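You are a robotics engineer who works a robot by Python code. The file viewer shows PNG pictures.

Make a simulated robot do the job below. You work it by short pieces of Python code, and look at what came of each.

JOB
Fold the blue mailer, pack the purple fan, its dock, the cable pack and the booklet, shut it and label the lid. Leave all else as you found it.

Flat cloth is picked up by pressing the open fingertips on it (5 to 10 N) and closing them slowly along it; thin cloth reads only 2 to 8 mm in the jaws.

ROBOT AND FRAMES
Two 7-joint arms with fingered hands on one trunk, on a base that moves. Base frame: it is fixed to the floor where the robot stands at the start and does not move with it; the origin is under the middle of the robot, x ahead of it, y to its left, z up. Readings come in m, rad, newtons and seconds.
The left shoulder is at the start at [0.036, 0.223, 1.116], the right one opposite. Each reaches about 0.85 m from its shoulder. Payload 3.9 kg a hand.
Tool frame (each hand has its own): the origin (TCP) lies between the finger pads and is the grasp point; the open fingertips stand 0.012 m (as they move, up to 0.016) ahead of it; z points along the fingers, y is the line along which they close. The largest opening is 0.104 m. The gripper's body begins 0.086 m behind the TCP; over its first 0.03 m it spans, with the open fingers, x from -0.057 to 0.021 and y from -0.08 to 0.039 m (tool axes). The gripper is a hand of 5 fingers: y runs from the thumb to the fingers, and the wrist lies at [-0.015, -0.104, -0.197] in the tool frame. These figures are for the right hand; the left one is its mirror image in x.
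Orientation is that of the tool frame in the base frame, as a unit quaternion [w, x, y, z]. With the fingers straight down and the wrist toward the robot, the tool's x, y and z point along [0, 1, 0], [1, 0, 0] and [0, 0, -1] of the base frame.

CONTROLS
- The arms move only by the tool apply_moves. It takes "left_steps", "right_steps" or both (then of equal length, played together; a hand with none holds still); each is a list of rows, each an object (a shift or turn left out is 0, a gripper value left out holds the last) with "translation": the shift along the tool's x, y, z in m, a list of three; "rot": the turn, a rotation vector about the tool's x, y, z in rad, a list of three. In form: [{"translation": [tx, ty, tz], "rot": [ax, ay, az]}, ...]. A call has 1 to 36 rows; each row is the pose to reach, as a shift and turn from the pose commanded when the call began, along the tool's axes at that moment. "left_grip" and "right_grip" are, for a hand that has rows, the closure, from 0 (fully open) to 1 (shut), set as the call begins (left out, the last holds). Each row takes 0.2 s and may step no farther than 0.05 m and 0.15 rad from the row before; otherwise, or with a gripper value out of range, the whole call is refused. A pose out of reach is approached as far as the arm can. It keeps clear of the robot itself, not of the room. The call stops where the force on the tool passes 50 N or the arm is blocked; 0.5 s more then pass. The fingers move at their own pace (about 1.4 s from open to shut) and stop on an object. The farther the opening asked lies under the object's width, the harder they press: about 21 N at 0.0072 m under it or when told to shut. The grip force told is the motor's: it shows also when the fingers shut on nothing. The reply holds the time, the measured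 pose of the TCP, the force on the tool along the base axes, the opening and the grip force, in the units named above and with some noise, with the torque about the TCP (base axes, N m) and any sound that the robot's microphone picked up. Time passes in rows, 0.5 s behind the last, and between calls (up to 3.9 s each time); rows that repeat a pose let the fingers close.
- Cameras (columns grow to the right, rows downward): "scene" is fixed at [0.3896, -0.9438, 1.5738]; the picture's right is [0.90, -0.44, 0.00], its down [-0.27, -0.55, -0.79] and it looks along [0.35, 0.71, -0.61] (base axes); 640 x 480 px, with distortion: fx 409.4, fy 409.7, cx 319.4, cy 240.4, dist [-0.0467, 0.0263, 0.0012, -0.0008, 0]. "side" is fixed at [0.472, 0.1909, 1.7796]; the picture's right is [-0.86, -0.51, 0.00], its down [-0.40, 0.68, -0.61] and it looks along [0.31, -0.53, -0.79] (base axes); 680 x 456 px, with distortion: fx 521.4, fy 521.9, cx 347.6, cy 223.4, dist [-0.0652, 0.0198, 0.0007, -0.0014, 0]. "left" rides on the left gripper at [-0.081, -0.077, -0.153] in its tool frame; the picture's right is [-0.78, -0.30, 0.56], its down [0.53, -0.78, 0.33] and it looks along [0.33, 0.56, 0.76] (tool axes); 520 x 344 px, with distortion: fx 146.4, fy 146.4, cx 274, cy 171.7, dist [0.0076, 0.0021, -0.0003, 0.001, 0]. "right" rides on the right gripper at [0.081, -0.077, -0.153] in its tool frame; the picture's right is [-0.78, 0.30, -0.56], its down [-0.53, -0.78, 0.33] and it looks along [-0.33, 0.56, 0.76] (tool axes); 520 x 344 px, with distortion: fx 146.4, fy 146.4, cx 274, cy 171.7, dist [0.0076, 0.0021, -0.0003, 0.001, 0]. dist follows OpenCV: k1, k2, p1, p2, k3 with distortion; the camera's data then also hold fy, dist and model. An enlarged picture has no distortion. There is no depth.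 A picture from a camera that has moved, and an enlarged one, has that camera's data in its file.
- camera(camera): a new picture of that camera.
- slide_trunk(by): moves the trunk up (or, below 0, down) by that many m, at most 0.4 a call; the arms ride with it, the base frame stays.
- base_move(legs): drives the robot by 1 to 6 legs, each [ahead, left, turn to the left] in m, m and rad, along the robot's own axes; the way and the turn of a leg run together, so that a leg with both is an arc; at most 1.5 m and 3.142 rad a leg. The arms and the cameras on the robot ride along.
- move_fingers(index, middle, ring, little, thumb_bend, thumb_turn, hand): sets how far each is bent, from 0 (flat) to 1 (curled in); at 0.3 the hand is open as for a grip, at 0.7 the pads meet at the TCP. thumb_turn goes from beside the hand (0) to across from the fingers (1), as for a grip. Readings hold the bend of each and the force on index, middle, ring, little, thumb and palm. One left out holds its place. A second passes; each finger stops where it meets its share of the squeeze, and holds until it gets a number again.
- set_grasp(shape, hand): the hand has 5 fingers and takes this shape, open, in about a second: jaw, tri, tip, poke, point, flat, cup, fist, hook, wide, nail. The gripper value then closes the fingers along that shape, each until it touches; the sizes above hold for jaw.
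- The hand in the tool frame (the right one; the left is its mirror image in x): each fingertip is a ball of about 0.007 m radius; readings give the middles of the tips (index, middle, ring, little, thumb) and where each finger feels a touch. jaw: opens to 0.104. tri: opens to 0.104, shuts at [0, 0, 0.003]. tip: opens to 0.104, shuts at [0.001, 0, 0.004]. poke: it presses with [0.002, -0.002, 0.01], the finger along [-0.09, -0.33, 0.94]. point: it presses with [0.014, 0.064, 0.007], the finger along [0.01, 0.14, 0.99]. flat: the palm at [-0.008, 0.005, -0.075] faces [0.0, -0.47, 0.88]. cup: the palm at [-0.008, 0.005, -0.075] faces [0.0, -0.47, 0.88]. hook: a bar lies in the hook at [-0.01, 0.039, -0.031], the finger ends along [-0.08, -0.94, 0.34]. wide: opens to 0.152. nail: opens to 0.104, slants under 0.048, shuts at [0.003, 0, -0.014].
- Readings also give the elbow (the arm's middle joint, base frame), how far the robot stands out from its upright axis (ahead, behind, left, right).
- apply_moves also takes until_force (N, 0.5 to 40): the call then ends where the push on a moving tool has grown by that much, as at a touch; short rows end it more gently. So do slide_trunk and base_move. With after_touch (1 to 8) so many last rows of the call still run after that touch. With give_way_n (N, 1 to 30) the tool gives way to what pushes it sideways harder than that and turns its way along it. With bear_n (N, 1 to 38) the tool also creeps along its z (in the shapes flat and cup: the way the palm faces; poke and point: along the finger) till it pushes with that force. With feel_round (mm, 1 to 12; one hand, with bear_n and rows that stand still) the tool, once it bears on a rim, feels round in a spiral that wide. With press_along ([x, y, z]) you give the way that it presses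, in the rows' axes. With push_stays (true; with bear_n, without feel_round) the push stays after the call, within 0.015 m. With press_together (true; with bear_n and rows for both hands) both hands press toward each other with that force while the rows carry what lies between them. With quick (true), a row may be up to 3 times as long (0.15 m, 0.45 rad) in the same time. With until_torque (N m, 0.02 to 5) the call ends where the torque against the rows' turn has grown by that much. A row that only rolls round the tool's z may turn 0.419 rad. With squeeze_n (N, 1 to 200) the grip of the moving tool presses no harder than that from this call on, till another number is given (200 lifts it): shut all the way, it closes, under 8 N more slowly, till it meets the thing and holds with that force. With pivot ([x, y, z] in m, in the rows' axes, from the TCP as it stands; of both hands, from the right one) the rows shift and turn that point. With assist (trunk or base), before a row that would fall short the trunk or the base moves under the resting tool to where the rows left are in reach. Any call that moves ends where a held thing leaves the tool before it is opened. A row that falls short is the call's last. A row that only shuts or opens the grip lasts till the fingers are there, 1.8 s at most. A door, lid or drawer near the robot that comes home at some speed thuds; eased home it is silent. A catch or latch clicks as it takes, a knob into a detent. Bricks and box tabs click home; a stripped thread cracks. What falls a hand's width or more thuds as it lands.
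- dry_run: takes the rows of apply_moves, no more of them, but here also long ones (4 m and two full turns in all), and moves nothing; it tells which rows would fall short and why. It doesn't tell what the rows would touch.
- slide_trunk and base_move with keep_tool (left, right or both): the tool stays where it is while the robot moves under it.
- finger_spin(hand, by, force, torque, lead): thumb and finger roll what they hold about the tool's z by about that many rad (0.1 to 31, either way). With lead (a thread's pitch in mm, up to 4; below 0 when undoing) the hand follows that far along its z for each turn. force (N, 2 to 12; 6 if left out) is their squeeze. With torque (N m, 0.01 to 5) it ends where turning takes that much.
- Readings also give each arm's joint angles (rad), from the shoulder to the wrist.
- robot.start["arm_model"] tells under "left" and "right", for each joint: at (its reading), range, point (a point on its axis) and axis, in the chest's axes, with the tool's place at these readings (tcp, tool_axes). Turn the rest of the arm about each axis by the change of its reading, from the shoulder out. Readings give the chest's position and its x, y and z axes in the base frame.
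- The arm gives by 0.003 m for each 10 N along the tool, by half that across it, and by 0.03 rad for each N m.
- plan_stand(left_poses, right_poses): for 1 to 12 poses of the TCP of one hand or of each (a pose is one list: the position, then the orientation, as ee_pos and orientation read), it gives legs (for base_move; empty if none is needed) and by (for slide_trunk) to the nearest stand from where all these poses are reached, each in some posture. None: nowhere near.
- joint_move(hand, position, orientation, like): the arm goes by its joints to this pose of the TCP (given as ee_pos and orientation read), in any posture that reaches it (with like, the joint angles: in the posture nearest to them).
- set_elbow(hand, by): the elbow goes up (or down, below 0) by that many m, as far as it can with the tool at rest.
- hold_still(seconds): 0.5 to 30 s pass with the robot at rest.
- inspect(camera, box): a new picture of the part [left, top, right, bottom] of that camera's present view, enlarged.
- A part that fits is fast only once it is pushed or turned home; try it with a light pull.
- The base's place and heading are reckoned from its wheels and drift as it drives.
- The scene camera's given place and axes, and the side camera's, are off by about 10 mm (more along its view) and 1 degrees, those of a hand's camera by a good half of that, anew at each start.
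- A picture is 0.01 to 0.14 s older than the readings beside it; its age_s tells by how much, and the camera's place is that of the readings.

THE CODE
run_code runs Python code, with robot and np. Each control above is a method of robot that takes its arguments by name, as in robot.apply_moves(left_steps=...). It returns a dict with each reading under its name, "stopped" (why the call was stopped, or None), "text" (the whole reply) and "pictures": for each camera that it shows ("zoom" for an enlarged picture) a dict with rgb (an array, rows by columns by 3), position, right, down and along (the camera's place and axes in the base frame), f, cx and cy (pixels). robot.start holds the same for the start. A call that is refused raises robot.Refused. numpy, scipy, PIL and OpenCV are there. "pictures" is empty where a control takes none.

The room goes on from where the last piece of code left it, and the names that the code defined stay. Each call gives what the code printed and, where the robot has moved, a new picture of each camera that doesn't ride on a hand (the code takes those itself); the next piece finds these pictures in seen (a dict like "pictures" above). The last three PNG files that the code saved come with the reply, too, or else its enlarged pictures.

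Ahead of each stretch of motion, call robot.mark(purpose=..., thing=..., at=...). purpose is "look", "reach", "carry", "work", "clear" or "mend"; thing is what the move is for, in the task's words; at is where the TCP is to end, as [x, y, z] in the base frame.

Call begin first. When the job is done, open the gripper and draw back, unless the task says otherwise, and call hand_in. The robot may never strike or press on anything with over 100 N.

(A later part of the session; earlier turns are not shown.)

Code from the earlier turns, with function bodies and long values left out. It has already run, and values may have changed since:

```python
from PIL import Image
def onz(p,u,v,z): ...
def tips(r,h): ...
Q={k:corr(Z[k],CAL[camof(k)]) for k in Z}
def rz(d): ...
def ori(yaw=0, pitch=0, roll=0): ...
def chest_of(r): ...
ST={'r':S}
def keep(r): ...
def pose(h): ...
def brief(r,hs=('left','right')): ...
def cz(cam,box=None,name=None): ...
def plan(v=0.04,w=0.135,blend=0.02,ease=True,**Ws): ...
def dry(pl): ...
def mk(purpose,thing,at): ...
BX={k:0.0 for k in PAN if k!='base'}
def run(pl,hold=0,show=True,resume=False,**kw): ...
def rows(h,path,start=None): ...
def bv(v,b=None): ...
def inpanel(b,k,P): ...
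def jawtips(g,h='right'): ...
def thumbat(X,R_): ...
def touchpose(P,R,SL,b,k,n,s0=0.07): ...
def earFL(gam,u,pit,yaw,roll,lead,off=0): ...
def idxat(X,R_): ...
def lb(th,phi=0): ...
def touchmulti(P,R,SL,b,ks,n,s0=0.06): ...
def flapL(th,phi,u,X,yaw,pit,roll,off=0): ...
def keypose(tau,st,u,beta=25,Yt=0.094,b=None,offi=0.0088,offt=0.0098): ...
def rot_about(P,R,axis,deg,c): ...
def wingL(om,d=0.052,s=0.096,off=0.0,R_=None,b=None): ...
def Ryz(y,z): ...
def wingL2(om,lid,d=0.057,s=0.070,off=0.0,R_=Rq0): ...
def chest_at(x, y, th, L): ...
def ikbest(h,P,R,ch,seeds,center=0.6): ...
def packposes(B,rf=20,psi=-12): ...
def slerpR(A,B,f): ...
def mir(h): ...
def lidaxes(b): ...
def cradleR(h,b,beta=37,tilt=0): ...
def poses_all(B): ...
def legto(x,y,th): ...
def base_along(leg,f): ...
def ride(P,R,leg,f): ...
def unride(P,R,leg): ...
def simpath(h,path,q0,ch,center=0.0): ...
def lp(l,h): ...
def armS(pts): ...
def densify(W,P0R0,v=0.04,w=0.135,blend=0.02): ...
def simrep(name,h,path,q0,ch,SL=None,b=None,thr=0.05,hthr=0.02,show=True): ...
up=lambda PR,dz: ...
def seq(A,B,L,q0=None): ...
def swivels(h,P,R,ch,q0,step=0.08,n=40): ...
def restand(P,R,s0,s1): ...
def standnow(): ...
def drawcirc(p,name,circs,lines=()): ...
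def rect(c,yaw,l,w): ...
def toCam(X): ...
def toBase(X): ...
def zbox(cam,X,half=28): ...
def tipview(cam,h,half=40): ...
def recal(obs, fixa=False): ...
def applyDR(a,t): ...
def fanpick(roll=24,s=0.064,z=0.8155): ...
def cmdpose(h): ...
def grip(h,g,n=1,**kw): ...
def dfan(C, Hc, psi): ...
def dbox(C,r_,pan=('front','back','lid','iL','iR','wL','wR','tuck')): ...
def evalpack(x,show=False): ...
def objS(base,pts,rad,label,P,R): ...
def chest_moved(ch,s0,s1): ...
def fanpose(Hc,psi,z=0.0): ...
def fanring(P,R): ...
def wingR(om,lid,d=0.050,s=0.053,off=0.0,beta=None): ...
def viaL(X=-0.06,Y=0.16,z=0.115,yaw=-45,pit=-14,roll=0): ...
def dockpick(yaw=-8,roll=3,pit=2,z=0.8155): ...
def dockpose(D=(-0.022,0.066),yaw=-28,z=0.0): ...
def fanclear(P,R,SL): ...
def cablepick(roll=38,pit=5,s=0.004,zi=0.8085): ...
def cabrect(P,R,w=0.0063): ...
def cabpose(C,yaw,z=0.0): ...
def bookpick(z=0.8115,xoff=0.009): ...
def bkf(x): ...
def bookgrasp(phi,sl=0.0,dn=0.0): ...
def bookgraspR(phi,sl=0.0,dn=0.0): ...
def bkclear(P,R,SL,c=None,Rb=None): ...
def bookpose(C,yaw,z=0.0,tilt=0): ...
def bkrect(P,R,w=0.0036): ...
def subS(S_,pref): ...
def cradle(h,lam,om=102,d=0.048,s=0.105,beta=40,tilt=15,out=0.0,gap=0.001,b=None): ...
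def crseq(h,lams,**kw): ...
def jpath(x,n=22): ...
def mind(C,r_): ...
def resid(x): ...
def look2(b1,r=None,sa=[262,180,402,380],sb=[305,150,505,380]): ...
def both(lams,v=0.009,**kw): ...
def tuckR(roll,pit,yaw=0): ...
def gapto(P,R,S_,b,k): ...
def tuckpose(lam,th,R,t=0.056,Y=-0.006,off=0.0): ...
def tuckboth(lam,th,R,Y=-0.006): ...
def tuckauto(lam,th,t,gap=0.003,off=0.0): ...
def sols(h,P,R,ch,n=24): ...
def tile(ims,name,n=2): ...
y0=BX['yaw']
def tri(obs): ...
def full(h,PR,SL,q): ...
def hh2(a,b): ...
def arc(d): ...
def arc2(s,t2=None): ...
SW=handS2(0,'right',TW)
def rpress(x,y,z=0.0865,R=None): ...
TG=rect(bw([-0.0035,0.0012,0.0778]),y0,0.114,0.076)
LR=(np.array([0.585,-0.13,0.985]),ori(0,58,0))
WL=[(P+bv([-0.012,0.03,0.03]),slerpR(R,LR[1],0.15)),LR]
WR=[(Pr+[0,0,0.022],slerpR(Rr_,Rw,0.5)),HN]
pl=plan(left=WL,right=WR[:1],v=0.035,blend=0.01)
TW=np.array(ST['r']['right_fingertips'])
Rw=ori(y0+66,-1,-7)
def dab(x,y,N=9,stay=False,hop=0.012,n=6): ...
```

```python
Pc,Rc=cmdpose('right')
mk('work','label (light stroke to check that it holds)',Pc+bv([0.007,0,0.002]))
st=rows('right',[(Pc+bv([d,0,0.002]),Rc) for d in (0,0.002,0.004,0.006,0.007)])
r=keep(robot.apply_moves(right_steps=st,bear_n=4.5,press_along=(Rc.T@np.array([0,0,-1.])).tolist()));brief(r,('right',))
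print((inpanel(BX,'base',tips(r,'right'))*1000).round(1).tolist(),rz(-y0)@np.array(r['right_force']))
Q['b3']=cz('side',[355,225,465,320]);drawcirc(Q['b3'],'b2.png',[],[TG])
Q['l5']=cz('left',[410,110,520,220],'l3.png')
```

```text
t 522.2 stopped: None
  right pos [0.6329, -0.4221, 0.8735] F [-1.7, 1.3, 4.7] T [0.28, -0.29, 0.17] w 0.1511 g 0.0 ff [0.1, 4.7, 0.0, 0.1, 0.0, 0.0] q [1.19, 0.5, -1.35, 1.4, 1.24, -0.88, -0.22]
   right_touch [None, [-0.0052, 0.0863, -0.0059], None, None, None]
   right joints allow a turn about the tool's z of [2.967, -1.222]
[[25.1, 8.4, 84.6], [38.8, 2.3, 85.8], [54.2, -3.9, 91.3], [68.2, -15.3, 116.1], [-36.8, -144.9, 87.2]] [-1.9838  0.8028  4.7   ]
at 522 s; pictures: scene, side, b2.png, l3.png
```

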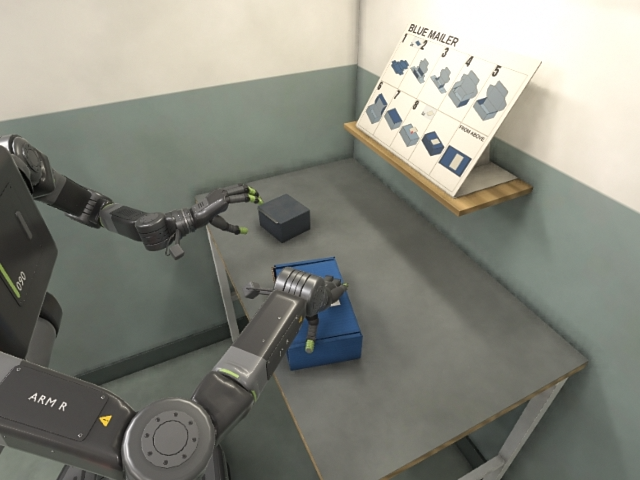

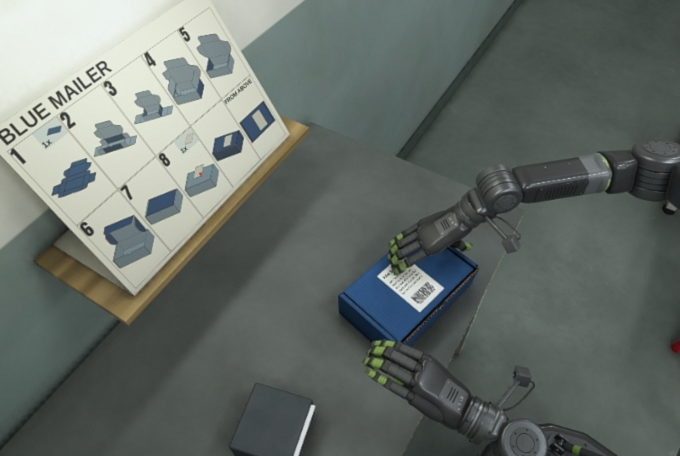

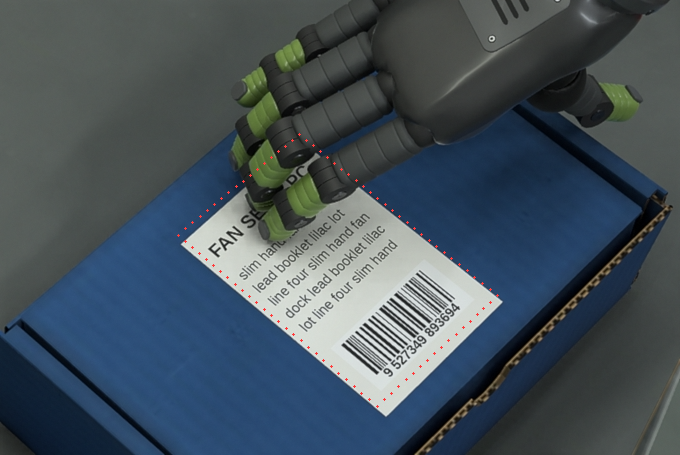

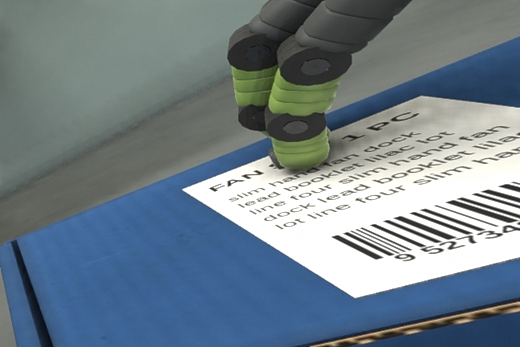

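```python
P,R=pose('right');ch=chest_of(ST['r'])
RR=(np.array([0.50,-0.57,0.99]),ori(25,20,0))
WR=[(P+[0,0,0.035],R),RR]
simrep('right','right',densify(WR,(P,R)),ST['r']['right_joint angles'],ch,SW,BX,thr=0.08,hthr=0.01)
pl=plan(right=WR,v=0.035,blend=0.015);dry(pl)
mk('clear','blue mailer',RR[0])
r=run(pl)
Q['b5']=cz('side',[325,215,485,365],'b5.png')
Q['r2']=cz('right',[100,40,360,260],'r2.png')
Q['l3']=cz('left',[360,110,520,320],'l3.png')
```

```text
right 7 err 0.000 margin 0.35 j4 wd 0.33-0.49 q [ 1.   1.3 -1.1  2.2  1.  -0.6  0.4] el [ 0.1  -0.82  1.16] {}
9 rows: every row is in reach
right fingertips at the last pose, as now bent (base frame): [[0.563, -0.534, 1.032], [0.571, -0.548, 1.031], [0.577, -0.563, 1.035], [0.575, -0.586, 1.054], [0.425, -0.605, 0.977]]
t 524.6 stopped: None
  left pos [0.5843, -0.1305, 0.9856] F [-0.2, -1.0, 0.5] T [-0.01, 0.0, -0.02] w 0.0751 g 0.1 ff [0.1, 0.0, 0.0, 0.1, 0.0, 0.0] q [0.13, 0.74, -0.68, 2.26, 2.23, 1.08, -1.76]
  right pos [0.4994, -0.5688, 0.9922] F [-0.1, -0.1, 0.0] T [-0.01, -0.02, -0.01] w 0.1514 g 0.1 ff [0.0, 0.1, 0.1, 0.0, 0.1, 0.1] q [1.0, 1.33, -1.12, 2.17, 1.04, -0.6, 0.41]
   right joints allow a turn about the tool's z of [2.443, -3.491]
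  err right [-0.6  1.2  2.2] mm [-0.3 -0.1  0.1] deg
at 525 s; pictures: scene, side, b5.png, r2.png, l3.png
```

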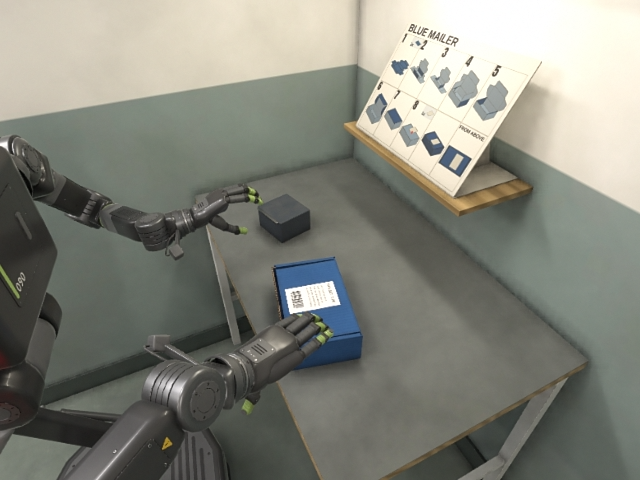

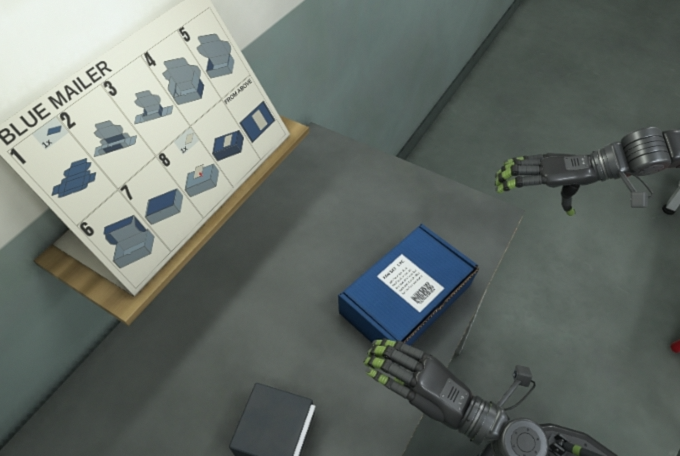

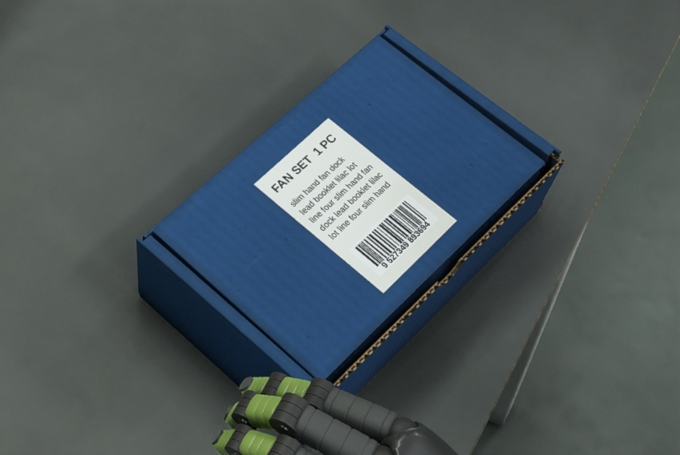

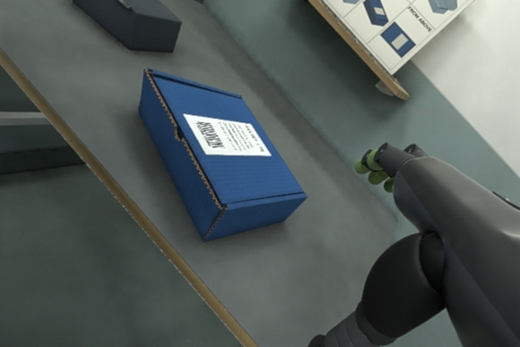

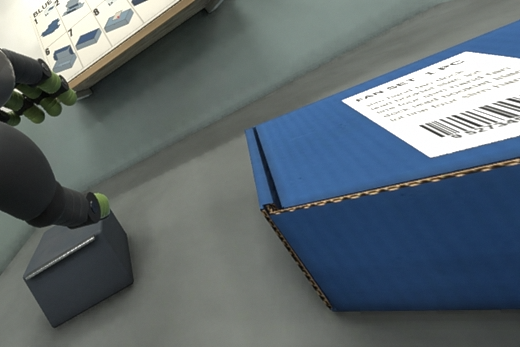

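```python
f_=lambda u,v,z:inpanel(BX,'base',onz(Q['b5'],u,v,0.8018+z))[0]*1000
Lb=np.array([f_(254,185,0.078),f_(328,118,0.078),f_(457,221,0.0755),f_(383,293,0.0755)])
Ld=np.array([f_(153,232,0.0785),f_(381,35,0.0785),f_(546,166,0.075),f_(317,386,0.075)])
ang=lambda C:np.degrees(np.arctan2(*(C[0]+C[1]-C[2]-C[3])[[1,0]]))
print('label centre',Lb.mean(0).round(1),'yaw',ang(Lb).round(1),'lid centre',Ld.mean(0).round(1),'yaw',ang(Ld).round(1))
ims=[]
for cam in ('scene','side'):
    ims+=[Image.fromarray(robot.start['pictures'][cam]['rgb'].astype(np.uint8)),Image.fromarray(robot.camera(camera=cam)['pictures'][cam]['rgb'].astype(np.uint8))]
tile(ims,'cmp.png')
```

```text
label centre [-7.   2.4 76.8] yaw 1.4 lid centre [-3.3  0.8 76.7] yaw -0.2
680 480
at 525 s; pictures: cmp.png
```

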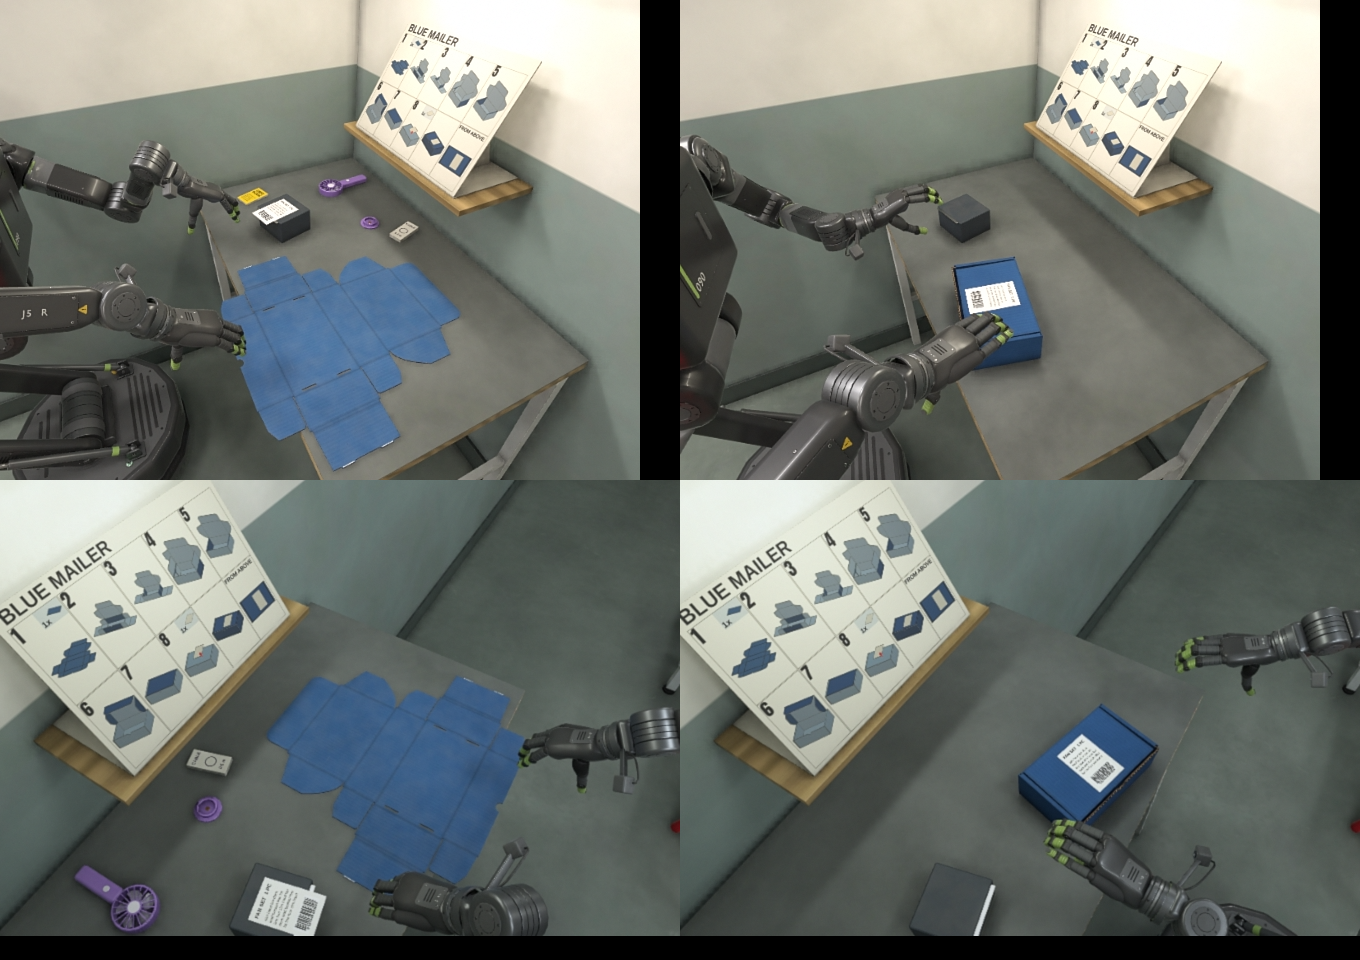

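Request:
hand_in()

```text
Handed in.
```

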